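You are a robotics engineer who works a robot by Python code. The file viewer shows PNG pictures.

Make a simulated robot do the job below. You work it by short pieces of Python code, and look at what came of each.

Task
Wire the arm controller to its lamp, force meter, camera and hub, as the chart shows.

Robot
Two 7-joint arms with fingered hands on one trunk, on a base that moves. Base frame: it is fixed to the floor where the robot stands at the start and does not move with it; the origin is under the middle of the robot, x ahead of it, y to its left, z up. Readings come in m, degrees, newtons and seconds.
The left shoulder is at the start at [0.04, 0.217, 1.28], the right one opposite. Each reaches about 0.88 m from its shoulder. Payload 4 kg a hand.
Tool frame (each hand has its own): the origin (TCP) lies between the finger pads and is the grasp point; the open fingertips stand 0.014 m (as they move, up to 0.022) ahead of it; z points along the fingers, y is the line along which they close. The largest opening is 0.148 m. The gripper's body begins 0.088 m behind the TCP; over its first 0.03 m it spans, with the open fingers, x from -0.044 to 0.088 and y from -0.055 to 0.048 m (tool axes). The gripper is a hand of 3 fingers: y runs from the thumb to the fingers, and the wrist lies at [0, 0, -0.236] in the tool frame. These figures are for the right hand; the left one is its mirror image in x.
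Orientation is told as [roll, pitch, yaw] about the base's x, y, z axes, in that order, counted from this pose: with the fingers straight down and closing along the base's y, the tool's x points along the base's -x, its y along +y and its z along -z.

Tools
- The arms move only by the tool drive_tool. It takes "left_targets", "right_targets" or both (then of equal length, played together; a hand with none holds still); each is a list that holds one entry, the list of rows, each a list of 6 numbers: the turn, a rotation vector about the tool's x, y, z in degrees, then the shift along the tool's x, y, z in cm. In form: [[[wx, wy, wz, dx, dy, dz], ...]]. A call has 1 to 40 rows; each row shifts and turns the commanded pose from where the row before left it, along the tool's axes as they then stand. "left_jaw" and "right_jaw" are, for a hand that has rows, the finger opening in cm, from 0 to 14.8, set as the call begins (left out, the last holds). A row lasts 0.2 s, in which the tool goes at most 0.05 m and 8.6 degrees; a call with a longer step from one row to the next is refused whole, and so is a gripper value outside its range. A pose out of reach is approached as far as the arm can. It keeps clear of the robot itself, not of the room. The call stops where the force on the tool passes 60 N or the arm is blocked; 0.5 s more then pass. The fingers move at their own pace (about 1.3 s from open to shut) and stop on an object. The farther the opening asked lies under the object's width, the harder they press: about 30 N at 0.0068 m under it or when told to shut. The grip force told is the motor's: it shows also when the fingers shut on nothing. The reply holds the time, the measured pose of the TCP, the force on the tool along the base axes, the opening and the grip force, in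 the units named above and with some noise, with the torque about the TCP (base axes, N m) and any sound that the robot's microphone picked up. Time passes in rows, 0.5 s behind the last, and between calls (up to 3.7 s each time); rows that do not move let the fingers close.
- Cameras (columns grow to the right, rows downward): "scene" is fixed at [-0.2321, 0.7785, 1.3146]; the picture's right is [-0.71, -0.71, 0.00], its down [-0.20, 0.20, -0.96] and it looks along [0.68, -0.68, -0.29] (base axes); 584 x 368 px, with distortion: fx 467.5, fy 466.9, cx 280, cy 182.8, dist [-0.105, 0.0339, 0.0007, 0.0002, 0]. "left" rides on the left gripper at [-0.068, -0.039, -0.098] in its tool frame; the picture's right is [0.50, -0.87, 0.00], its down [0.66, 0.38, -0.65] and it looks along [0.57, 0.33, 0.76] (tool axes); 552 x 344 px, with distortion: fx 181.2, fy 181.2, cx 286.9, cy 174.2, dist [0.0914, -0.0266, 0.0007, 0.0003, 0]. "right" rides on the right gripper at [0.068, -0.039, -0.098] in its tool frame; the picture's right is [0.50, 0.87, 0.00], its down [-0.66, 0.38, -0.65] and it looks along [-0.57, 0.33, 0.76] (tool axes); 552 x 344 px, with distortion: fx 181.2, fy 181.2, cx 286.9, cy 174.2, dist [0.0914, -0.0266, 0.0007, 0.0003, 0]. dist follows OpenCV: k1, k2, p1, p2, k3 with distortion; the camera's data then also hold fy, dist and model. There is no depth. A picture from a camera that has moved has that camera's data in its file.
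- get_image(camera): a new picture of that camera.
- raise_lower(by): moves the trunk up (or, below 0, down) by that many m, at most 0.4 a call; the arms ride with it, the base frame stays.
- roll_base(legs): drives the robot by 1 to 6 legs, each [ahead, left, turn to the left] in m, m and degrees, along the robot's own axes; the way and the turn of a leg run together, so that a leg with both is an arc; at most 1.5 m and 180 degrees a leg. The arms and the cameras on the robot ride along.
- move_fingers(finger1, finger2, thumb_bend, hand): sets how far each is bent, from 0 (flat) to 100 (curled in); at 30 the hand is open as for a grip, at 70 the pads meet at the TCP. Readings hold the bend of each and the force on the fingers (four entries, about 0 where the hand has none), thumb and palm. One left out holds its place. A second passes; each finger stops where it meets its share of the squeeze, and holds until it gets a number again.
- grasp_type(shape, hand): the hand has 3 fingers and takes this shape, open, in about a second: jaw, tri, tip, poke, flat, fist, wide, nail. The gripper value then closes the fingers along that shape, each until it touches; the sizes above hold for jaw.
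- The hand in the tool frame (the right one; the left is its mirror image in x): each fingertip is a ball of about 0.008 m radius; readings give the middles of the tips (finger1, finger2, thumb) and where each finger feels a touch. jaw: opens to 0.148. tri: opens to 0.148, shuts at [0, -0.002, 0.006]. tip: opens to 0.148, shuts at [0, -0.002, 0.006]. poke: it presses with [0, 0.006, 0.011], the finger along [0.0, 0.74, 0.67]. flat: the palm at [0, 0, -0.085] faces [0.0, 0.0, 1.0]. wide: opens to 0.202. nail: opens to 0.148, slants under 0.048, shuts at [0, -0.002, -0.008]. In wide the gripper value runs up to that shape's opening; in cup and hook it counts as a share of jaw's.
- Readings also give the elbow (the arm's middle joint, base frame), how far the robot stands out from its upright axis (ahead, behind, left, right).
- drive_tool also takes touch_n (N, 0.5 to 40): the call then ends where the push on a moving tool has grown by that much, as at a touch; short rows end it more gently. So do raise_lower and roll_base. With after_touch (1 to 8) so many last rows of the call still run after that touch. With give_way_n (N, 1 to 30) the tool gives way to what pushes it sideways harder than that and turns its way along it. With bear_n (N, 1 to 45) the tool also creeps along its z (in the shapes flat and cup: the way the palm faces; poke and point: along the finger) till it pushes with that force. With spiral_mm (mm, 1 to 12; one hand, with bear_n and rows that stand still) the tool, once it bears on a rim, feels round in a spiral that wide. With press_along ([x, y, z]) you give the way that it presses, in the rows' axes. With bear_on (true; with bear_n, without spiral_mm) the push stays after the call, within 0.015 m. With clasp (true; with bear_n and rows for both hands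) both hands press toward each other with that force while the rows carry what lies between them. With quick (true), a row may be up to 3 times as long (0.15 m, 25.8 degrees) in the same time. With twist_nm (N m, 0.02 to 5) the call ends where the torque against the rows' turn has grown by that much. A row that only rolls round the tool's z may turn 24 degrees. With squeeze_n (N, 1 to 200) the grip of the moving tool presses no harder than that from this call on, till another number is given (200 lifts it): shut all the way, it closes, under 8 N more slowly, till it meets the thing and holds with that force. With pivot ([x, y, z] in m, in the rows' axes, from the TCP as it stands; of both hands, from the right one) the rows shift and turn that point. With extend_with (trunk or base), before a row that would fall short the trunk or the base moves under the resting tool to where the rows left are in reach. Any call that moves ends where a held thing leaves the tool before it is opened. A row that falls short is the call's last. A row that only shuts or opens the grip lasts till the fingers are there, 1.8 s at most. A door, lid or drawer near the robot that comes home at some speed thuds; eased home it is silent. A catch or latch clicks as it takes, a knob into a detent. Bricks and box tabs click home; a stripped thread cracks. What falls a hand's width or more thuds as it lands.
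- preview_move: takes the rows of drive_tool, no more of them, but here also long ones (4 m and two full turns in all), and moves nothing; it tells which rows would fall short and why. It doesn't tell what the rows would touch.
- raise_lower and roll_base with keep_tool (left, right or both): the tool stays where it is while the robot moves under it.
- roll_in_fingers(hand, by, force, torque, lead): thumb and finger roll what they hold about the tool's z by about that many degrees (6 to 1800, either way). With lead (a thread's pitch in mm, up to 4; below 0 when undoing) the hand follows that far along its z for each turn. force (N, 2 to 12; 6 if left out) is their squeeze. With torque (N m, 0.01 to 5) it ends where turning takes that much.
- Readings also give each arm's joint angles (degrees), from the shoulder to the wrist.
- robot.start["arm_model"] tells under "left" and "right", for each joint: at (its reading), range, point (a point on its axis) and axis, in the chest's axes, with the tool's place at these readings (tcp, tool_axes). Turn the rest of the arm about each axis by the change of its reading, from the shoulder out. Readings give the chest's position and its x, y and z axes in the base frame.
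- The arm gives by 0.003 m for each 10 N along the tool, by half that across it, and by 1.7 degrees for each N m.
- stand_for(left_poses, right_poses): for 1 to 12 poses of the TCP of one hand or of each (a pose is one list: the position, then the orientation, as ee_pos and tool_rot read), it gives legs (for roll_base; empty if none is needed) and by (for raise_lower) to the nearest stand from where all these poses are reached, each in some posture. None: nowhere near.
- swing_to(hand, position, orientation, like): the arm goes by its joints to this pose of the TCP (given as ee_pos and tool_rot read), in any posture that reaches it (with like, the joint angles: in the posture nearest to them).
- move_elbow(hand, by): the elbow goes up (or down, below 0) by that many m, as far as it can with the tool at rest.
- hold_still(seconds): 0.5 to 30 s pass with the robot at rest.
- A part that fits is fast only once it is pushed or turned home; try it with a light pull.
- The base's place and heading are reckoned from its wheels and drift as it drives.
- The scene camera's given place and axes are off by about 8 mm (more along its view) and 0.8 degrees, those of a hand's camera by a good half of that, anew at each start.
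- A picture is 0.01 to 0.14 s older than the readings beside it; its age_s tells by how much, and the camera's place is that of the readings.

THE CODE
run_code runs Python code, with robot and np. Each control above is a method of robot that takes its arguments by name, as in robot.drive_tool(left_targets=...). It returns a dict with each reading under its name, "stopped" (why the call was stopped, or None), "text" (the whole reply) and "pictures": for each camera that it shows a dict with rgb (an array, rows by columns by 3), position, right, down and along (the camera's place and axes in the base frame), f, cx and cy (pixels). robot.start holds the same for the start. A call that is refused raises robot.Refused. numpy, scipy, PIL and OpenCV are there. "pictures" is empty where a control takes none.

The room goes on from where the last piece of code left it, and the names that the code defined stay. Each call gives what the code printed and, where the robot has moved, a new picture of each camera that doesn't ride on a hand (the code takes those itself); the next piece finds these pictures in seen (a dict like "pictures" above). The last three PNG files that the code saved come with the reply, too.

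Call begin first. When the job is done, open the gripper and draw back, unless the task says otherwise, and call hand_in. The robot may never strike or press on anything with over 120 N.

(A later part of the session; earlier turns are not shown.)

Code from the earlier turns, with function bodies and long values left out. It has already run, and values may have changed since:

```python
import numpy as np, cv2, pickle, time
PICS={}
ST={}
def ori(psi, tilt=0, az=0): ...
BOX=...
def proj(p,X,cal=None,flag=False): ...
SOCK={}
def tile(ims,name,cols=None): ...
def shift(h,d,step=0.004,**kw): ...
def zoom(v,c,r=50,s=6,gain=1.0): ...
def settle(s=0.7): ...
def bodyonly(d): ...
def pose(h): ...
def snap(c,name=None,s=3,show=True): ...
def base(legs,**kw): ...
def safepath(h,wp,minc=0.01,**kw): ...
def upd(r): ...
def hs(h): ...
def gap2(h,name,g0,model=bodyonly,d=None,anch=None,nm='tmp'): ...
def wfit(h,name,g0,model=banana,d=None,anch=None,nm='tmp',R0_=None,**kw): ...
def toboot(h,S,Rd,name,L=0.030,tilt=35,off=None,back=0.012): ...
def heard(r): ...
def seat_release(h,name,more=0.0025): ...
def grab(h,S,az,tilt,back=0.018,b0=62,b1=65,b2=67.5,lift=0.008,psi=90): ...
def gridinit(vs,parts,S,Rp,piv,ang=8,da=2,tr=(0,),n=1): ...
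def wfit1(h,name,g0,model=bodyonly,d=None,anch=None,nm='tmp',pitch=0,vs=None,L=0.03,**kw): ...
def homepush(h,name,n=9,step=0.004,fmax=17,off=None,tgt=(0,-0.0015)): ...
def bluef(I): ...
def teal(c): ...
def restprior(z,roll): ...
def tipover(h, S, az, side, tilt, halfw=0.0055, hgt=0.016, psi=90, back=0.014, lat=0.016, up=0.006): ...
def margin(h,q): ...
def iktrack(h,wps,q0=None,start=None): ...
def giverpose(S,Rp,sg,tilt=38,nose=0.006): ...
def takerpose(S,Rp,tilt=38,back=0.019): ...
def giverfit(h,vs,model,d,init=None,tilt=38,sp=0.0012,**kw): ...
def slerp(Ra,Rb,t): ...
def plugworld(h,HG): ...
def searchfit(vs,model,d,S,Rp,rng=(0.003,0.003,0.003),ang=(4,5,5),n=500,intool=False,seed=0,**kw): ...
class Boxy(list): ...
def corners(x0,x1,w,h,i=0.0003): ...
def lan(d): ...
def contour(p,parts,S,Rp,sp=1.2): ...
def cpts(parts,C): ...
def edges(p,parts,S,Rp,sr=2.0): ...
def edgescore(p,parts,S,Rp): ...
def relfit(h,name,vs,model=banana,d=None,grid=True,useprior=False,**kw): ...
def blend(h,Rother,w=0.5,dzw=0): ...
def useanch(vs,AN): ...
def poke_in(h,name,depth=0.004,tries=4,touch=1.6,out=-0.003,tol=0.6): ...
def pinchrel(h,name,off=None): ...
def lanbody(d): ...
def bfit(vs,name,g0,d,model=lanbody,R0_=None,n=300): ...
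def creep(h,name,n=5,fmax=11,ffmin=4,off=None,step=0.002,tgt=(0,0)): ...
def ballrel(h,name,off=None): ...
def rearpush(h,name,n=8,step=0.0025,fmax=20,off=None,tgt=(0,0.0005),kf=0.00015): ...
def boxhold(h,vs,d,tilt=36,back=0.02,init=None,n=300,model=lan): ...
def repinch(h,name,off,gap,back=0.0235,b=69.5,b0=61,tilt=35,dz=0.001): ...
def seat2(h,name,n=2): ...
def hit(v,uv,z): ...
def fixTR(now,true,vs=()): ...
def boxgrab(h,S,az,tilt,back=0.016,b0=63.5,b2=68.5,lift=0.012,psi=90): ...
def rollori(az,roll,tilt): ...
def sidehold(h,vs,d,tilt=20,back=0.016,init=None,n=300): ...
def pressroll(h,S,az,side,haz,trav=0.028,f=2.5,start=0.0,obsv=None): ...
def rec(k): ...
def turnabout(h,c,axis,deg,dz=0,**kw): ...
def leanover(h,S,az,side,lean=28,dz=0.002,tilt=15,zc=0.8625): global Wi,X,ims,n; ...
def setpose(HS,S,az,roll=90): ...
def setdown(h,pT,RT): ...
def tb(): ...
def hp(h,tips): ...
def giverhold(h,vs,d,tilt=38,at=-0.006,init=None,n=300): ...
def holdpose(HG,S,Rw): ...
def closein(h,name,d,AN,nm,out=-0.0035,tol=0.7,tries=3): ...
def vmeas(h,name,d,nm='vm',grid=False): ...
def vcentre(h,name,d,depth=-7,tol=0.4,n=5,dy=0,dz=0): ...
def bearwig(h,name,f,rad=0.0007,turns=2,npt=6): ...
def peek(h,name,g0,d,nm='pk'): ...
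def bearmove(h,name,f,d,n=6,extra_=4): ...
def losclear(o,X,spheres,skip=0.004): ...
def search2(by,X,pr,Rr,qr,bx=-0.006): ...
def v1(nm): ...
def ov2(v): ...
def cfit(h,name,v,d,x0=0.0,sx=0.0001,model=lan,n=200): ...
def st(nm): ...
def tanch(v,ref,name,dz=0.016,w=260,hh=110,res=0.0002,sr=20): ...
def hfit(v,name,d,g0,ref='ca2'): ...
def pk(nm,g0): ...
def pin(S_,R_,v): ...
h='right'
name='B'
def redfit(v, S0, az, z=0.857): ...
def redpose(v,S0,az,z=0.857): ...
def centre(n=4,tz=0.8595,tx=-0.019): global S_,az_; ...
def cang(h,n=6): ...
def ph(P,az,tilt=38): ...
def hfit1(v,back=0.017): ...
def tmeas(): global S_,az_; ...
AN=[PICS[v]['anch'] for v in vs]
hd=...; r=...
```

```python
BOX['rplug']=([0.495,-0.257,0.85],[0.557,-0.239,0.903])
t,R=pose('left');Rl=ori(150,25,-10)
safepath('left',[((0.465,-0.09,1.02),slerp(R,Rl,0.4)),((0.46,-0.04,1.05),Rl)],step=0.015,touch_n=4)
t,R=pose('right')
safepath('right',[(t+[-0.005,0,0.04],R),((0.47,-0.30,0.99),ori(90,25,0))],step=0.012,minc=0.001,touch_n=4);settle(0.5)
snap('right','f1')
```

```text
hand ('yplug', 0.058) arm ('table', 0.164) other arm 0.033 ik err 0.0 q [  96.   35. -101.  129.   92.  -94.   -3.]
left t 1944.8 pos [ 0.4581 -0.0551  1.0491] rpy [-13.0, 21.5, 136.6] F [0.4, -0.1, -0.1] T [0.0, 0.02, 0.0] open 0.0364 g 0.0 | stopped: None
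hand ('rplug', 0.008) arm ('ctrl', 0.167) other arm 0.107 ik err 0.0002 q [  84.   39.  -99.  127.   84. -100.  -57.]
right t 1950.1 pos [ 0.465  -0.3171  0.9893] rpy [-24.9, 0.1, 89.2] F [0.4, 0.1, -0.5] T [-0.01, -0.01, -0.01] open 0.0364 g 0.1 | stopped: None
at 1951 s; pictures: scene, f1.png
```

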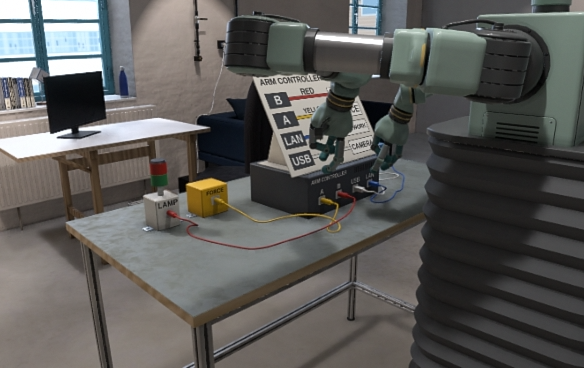

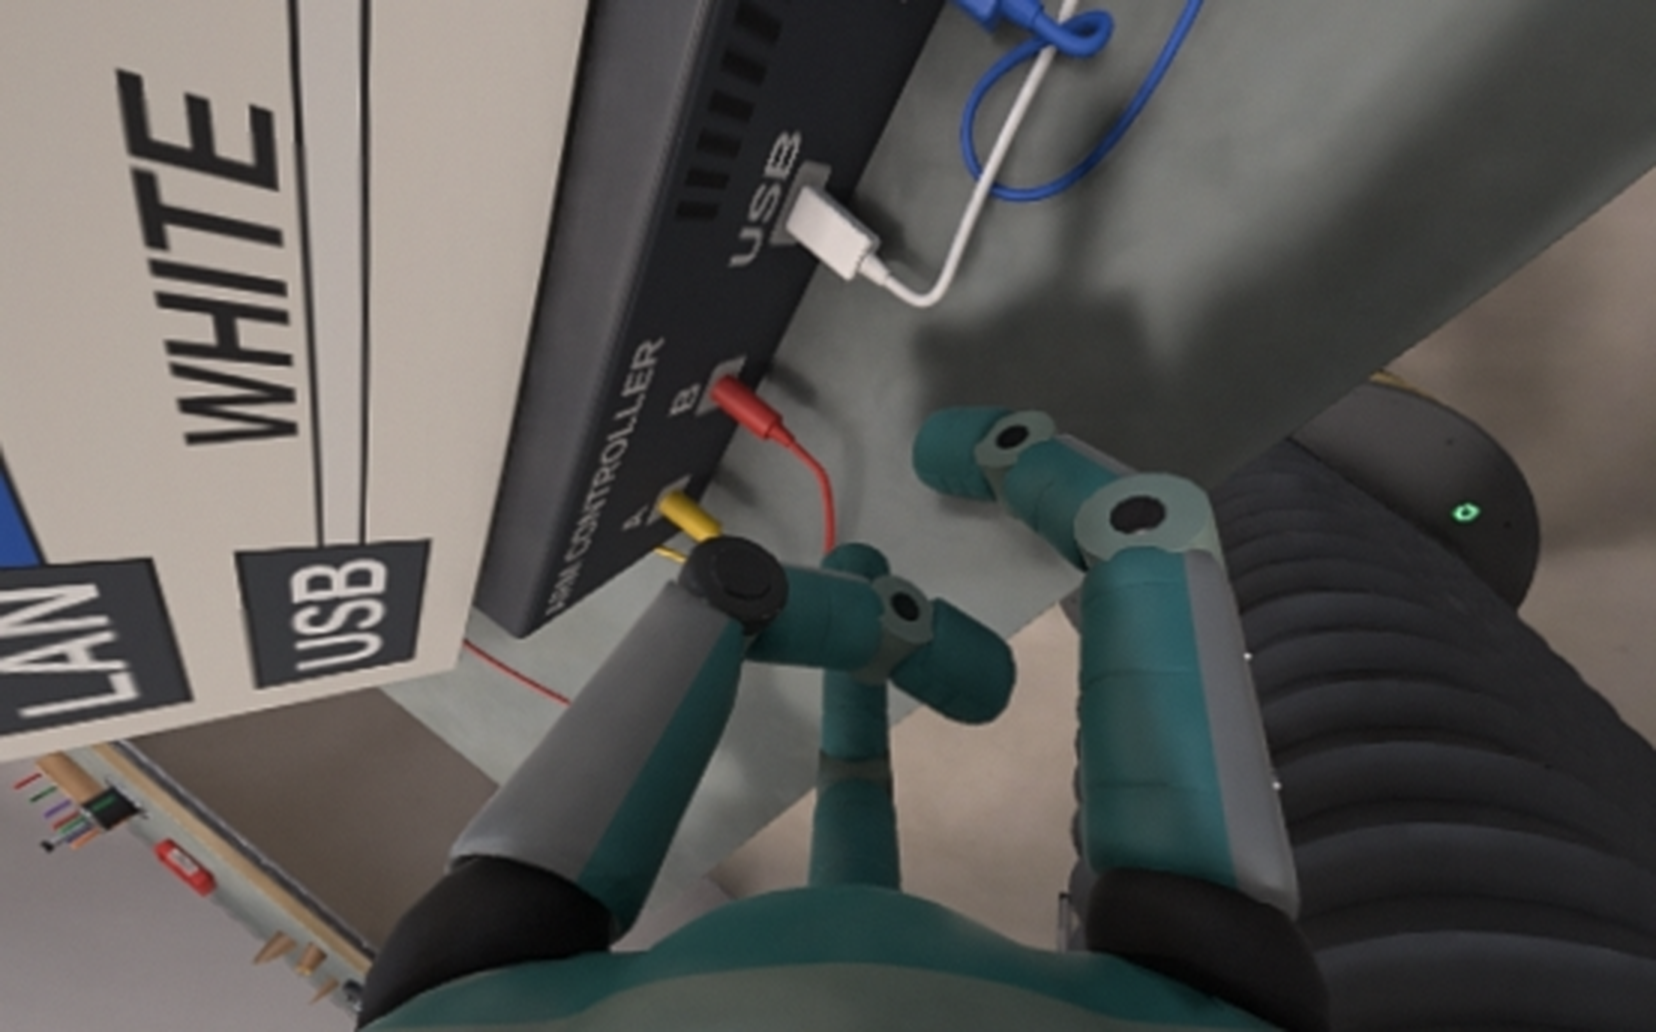

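```python
safepath('right',[((0.475,-0.39,0.985),ori(90,22,0))],step=0.02,touch_n=4);settle(0.5);snap('right','f2',show=False)
safepath('left',[((0.52,0.06,1.03),ori(110,25,0)),((0.69,0.10,0.97),ori(90,30,0))],step=0.025,minc=0.02,touch_n=4);settle(0.5);snap('left','f3')
safepath('left',[((0.70,0.17,0.96),ori(90,30,0))],step=0.02,minc=0.02,touch_n=4);settle(0.5);snap('left','f4',show=False)
ims=[zoom(v,proj(PICS[v],SOCK[n]+[-0.015,0,0]),r=35,s=6,gain=1.4) for v,n in(('f1','A'),('f1','B'),('f1','USB'),('f2','LAN'),('f3','FORCE'),('f4','LAMP'))]
tile(ims,'z.png',3)
```

```text
hand ('nplug', 0.072) arm ('rib', 0.213) other arm 0.169 ik err 0.0002 q [ 83.  53. -97. 125.  84. -91. -76.]
right t 1955.6 pos [ 0.4707 -0.4054  0.9862] rpy [-22.4, -0.1, 89.4] F [0.0, 0.5, -0.4] T [0.04, -0.03, 0.01] open 0.0364 g 0.1 | stopped: None
hand ('fplug', 0.069) arm ('chart', 0.138) other arm 0.254 ik err 0.0 q [  81.   35.  -96.   76.   81.  -66. -112.]
left t 1968.8 pos [0.6896 0.0831 0.9674] rpy [-30.2, -0.2, 89.7] F [-0.2, 0.1, 0.6] T [0.02, -0.01, 0.0] open 0.0368 g 0.1 | stopped: None
hand ('lplug', 0.046) arm ('chart', 0.144) other arm 0.411 ik err 0.0001 q [  79.   39.  -94.   68.   85.  -61. -127.]
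left t 1972.7 pos [0.7027 0.1518 0.9602] rpy [-30.0, -0.2, 89.0] F [0.1, -0.3, -0.1] T [-0.02, 0.01, 0.0] open 0.0365 g 0.0 | stopped: None
at 1973 s; pictures: scene, f3.png, z.png
```

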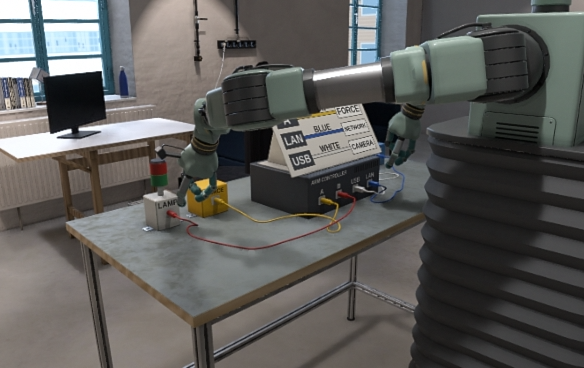

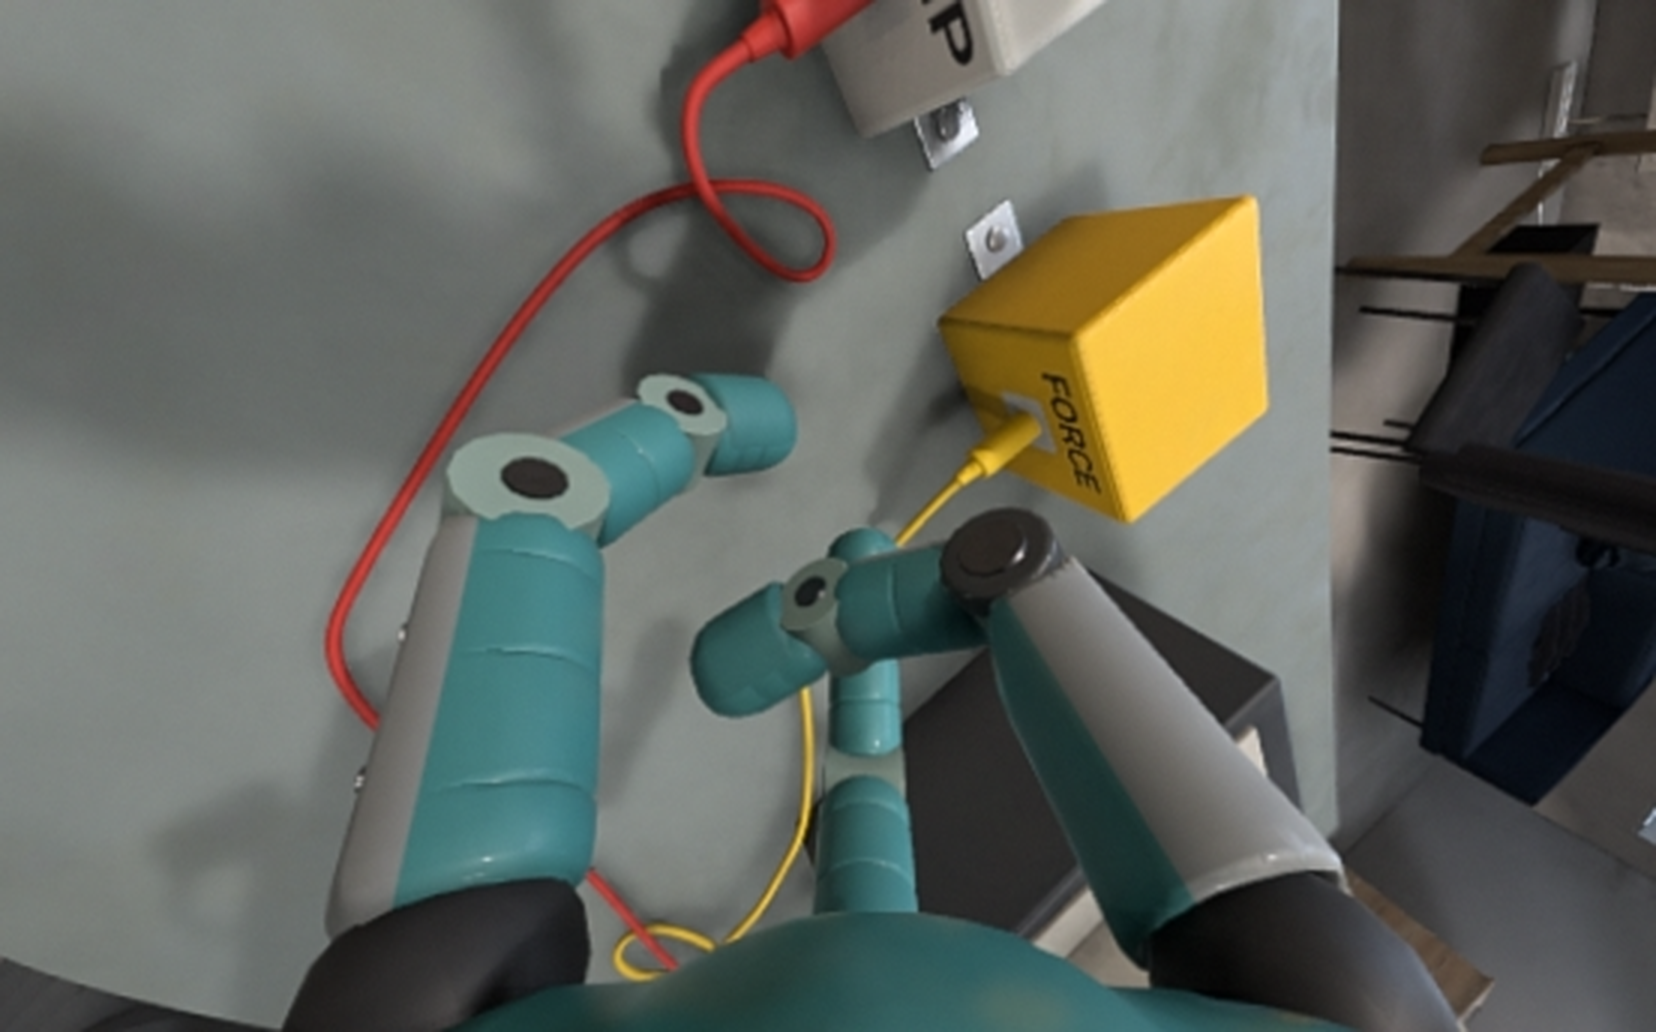

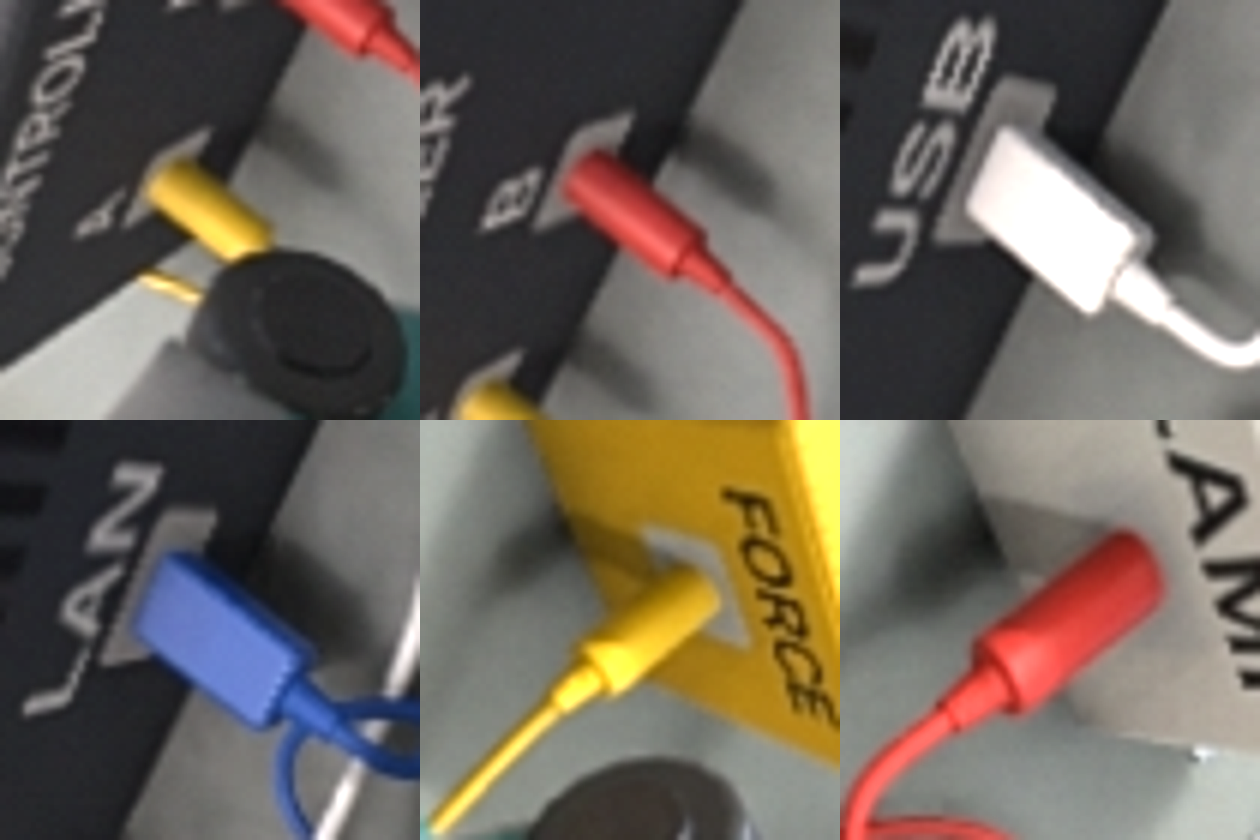

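```python
wfit1('left','LAMP',0.003,vs=['f4']);wfit1('left','FORCE',0.003,vs=['f3'])
safepath('left',[((0.66,0.16,1.02),ori(90,30,0)),((0.42,0.12,1.10),ori(120,25,0))],step=0.03,minc=0.02)
safepath('right',[((0.46,-0.52,1.02),ori(80,25,0)),((0.50,-0.66,1.0),ori(70,35,0)),((0.585,-0.68,0.985),ori(70,38,0))],step=0.025,minc=0.025,touch_n=4);settle(0.5);snap('right','f5')
tile([zoom('f5',proj(PICS['f5'],SOCK[n]+[-0.015,0,0]),r=30,s=8,gain=1.4) for n in('CAM','HUB')],'z.png',2)
```

```text
shoulder [ 3.7 -0.7  0.1] roll -0.0 pitch-up 2.0 yaw 0.7
shoulder [ 1.7 -0.6  0.4] roll 0.0 pitch-up -1.5 yaw 0.1
hand ('lplug', 0.053) arm ('lamp2', 0.193) other arm 0.392 ik err 0.0001 q [104.  64. -99. 139. 102. -97. -43.]
left t 1976.1 pos [0.4206 0.106  1.1012] rpy [-21.9, 12.3, 117.1] F [0.2, -0.1, -0.1] T [0.04, -0.01, 0.01] open 0.0363 g 0.0 | stopped: None
hand ('nplug', 0.077) arm ('rib', 0.216) other arm 0.407 ik err 0.0002 q [  75.   72.  -92.   84.   85.  -42. -129.]
right t 1991.6 pos [ 0.5773 -0.6975  0.9829] rpy [-35.9, -12.2, 73.3] F [0.9, -0.6, 0.0] T [0.02, -0.01, 0.04] open 0.0367 g 0.0 | stopped: None
at 1992 s; pictures: scene, fit.png, f5.png, z.png
```

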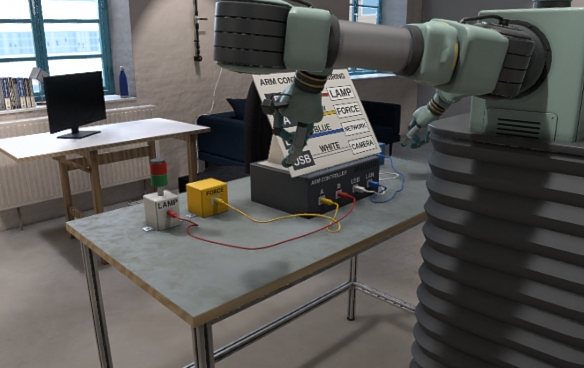

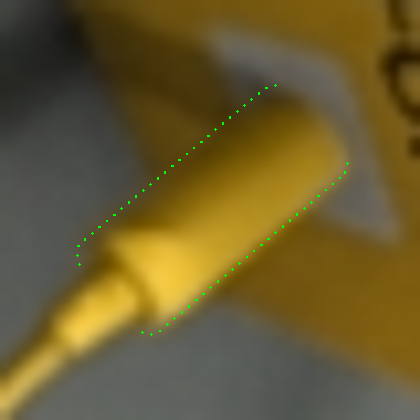

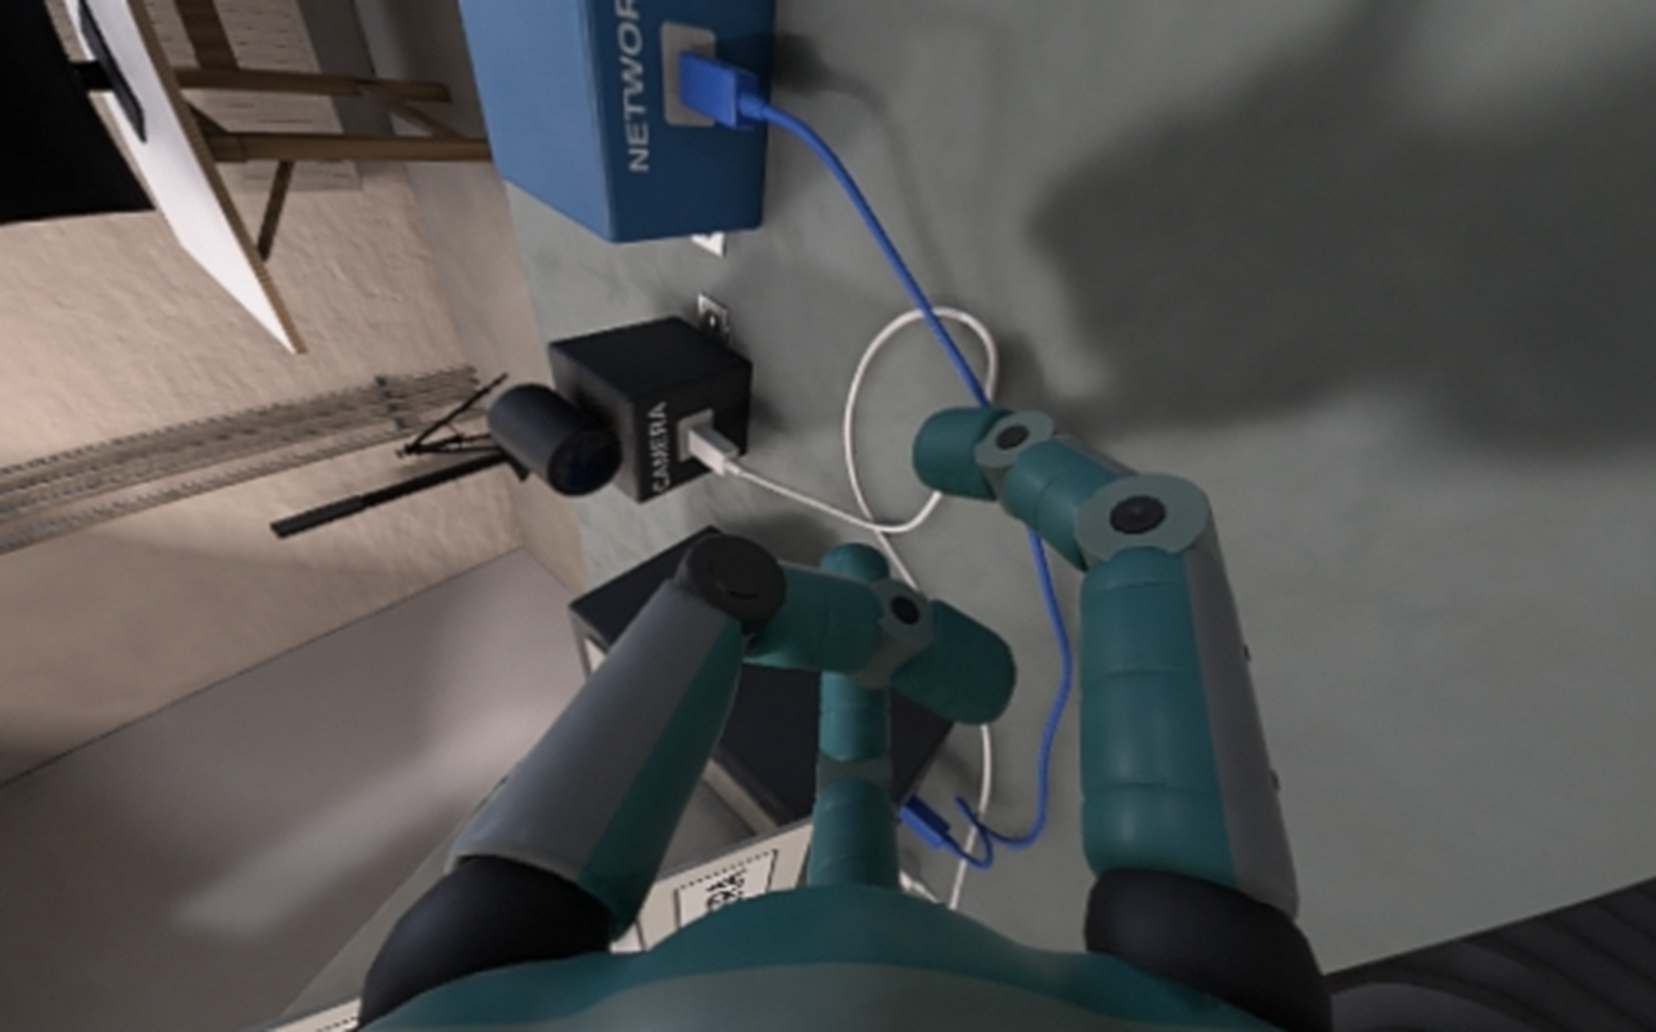

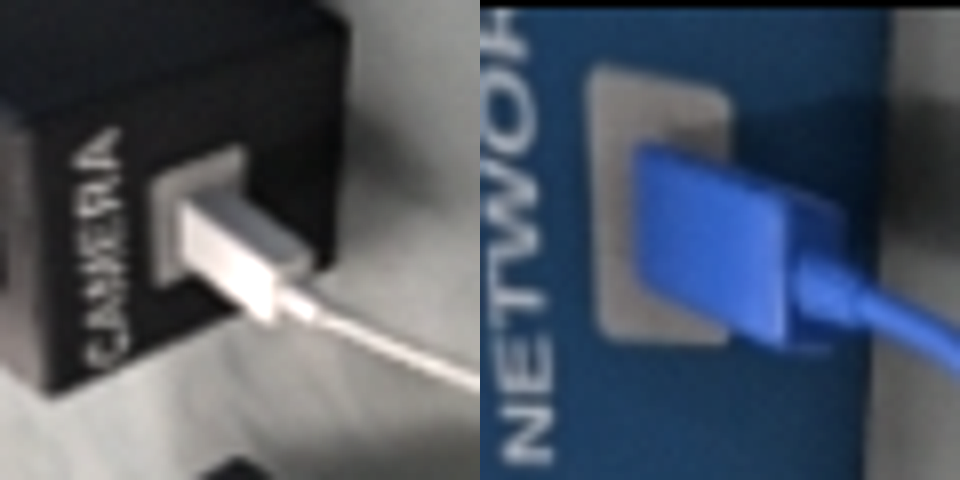

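```python
safepath('right',[((0.52,-0.64,1.05),ori(70,30,0)),((0.42,-0.45,1.10),ori(60,25,0))],step=0.03,minc=0.02)
base([[-0.17,-0.10,0]],touch_n=6);tb()
for hh in('left','right'): r=upd(robot.grasp_type(shape='jaw',hand=hh));print(r['stopped'])
r=upd(robot.hold_still(seconds=3));print(heard(r),pose('left')[0],pose('right')[0],ST['left_bend'],ST['right_bend'])
snap('scene','fin')
```

```text
hand ('table', 0.117) arm ('chart', 0.229) other arm 0.447 ik err 0.0001 q [  95.   69.  -91.  139.  102. -100.  -49.]
right t 1995.1 pos [ 0.4111 -0.4663  1.0968] rpy [-22.0, -12.2, 61.7] F [0.1, 0.0, 0.2] T [0.01, 0.02, 0.02] open 0.0364 g 0.1 | stopped: None
base [-0.1737, -0.2606, -0.3] None [0.443, 0.276, 0.598, 0.611]
  true [-0.166 -0.253] 0.5
None
None
[] [0.2513 0.0207 1.1023] [ 0.2506 -0.5496  1.0978] [30.0, 30.0, 30.0] [30.0, 30.0, 30.0]
at 2005 s; pictures: scene, fin.png
```

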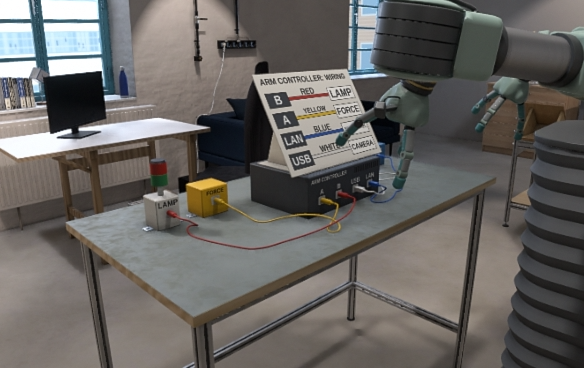

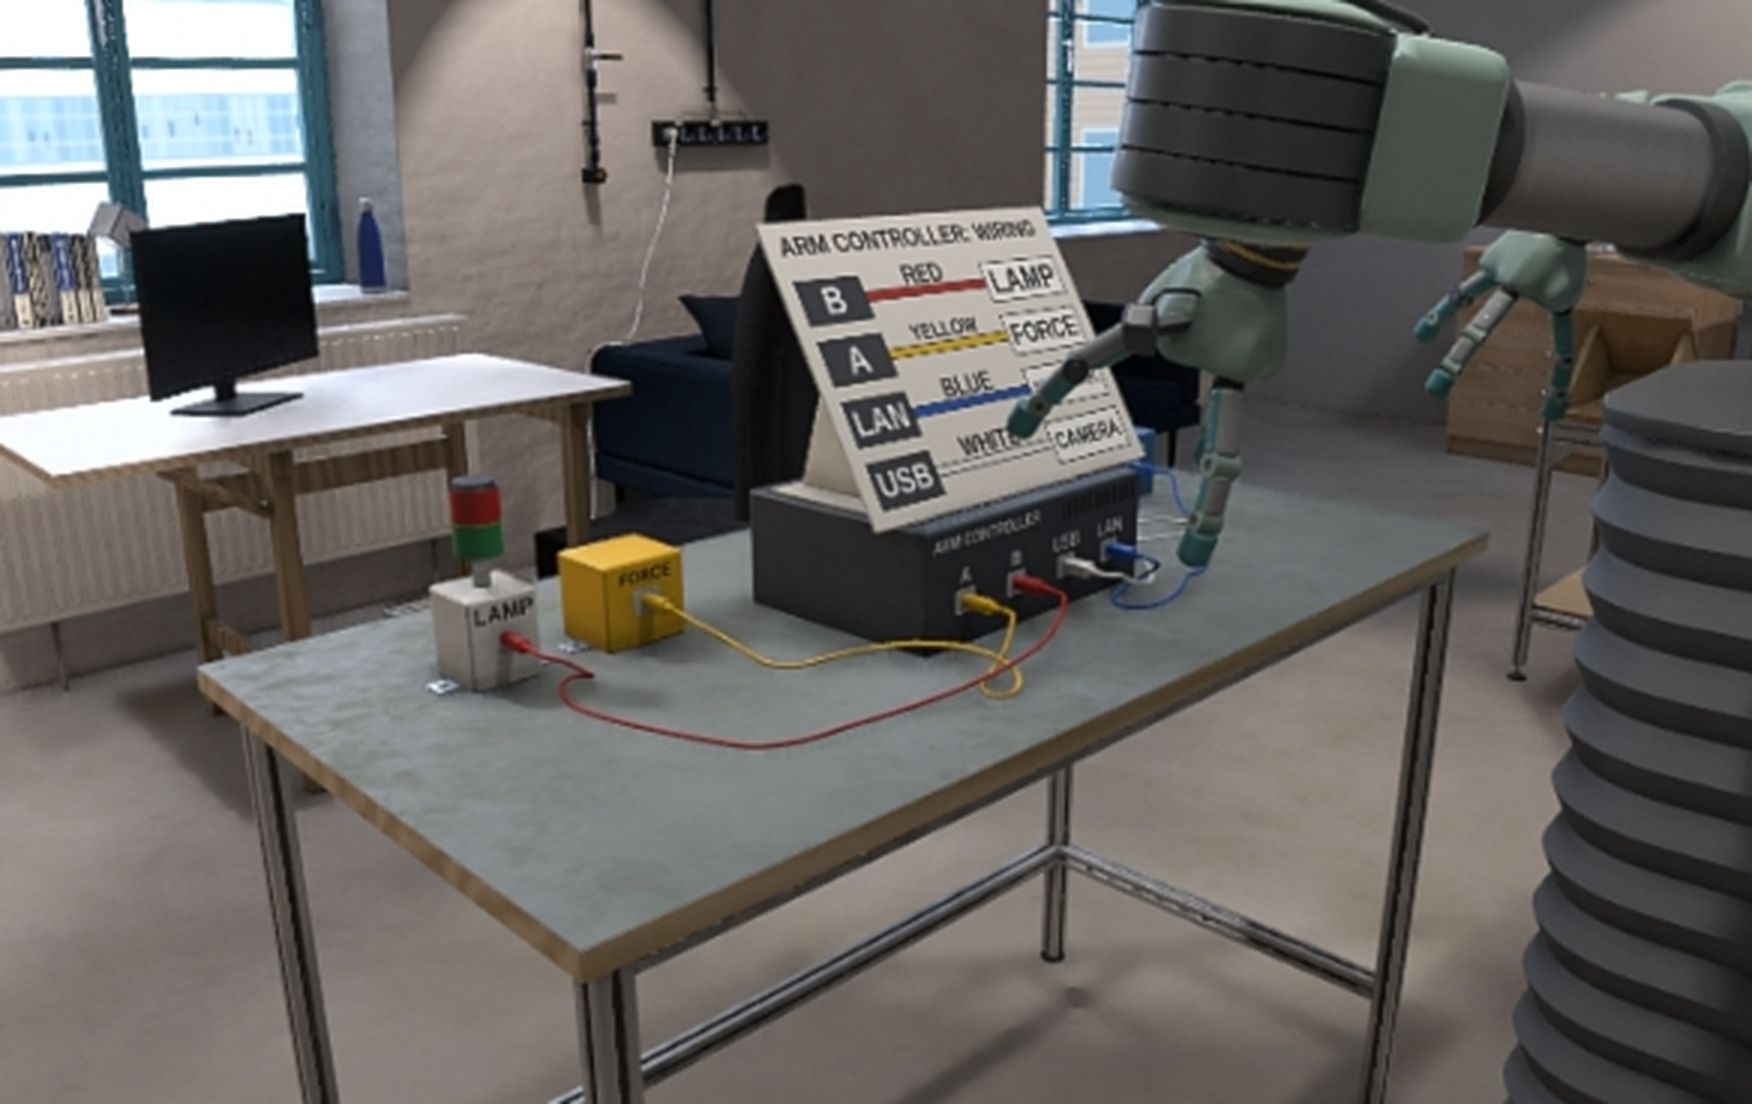

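Request:
hand_in()

```text
Handed in.
```

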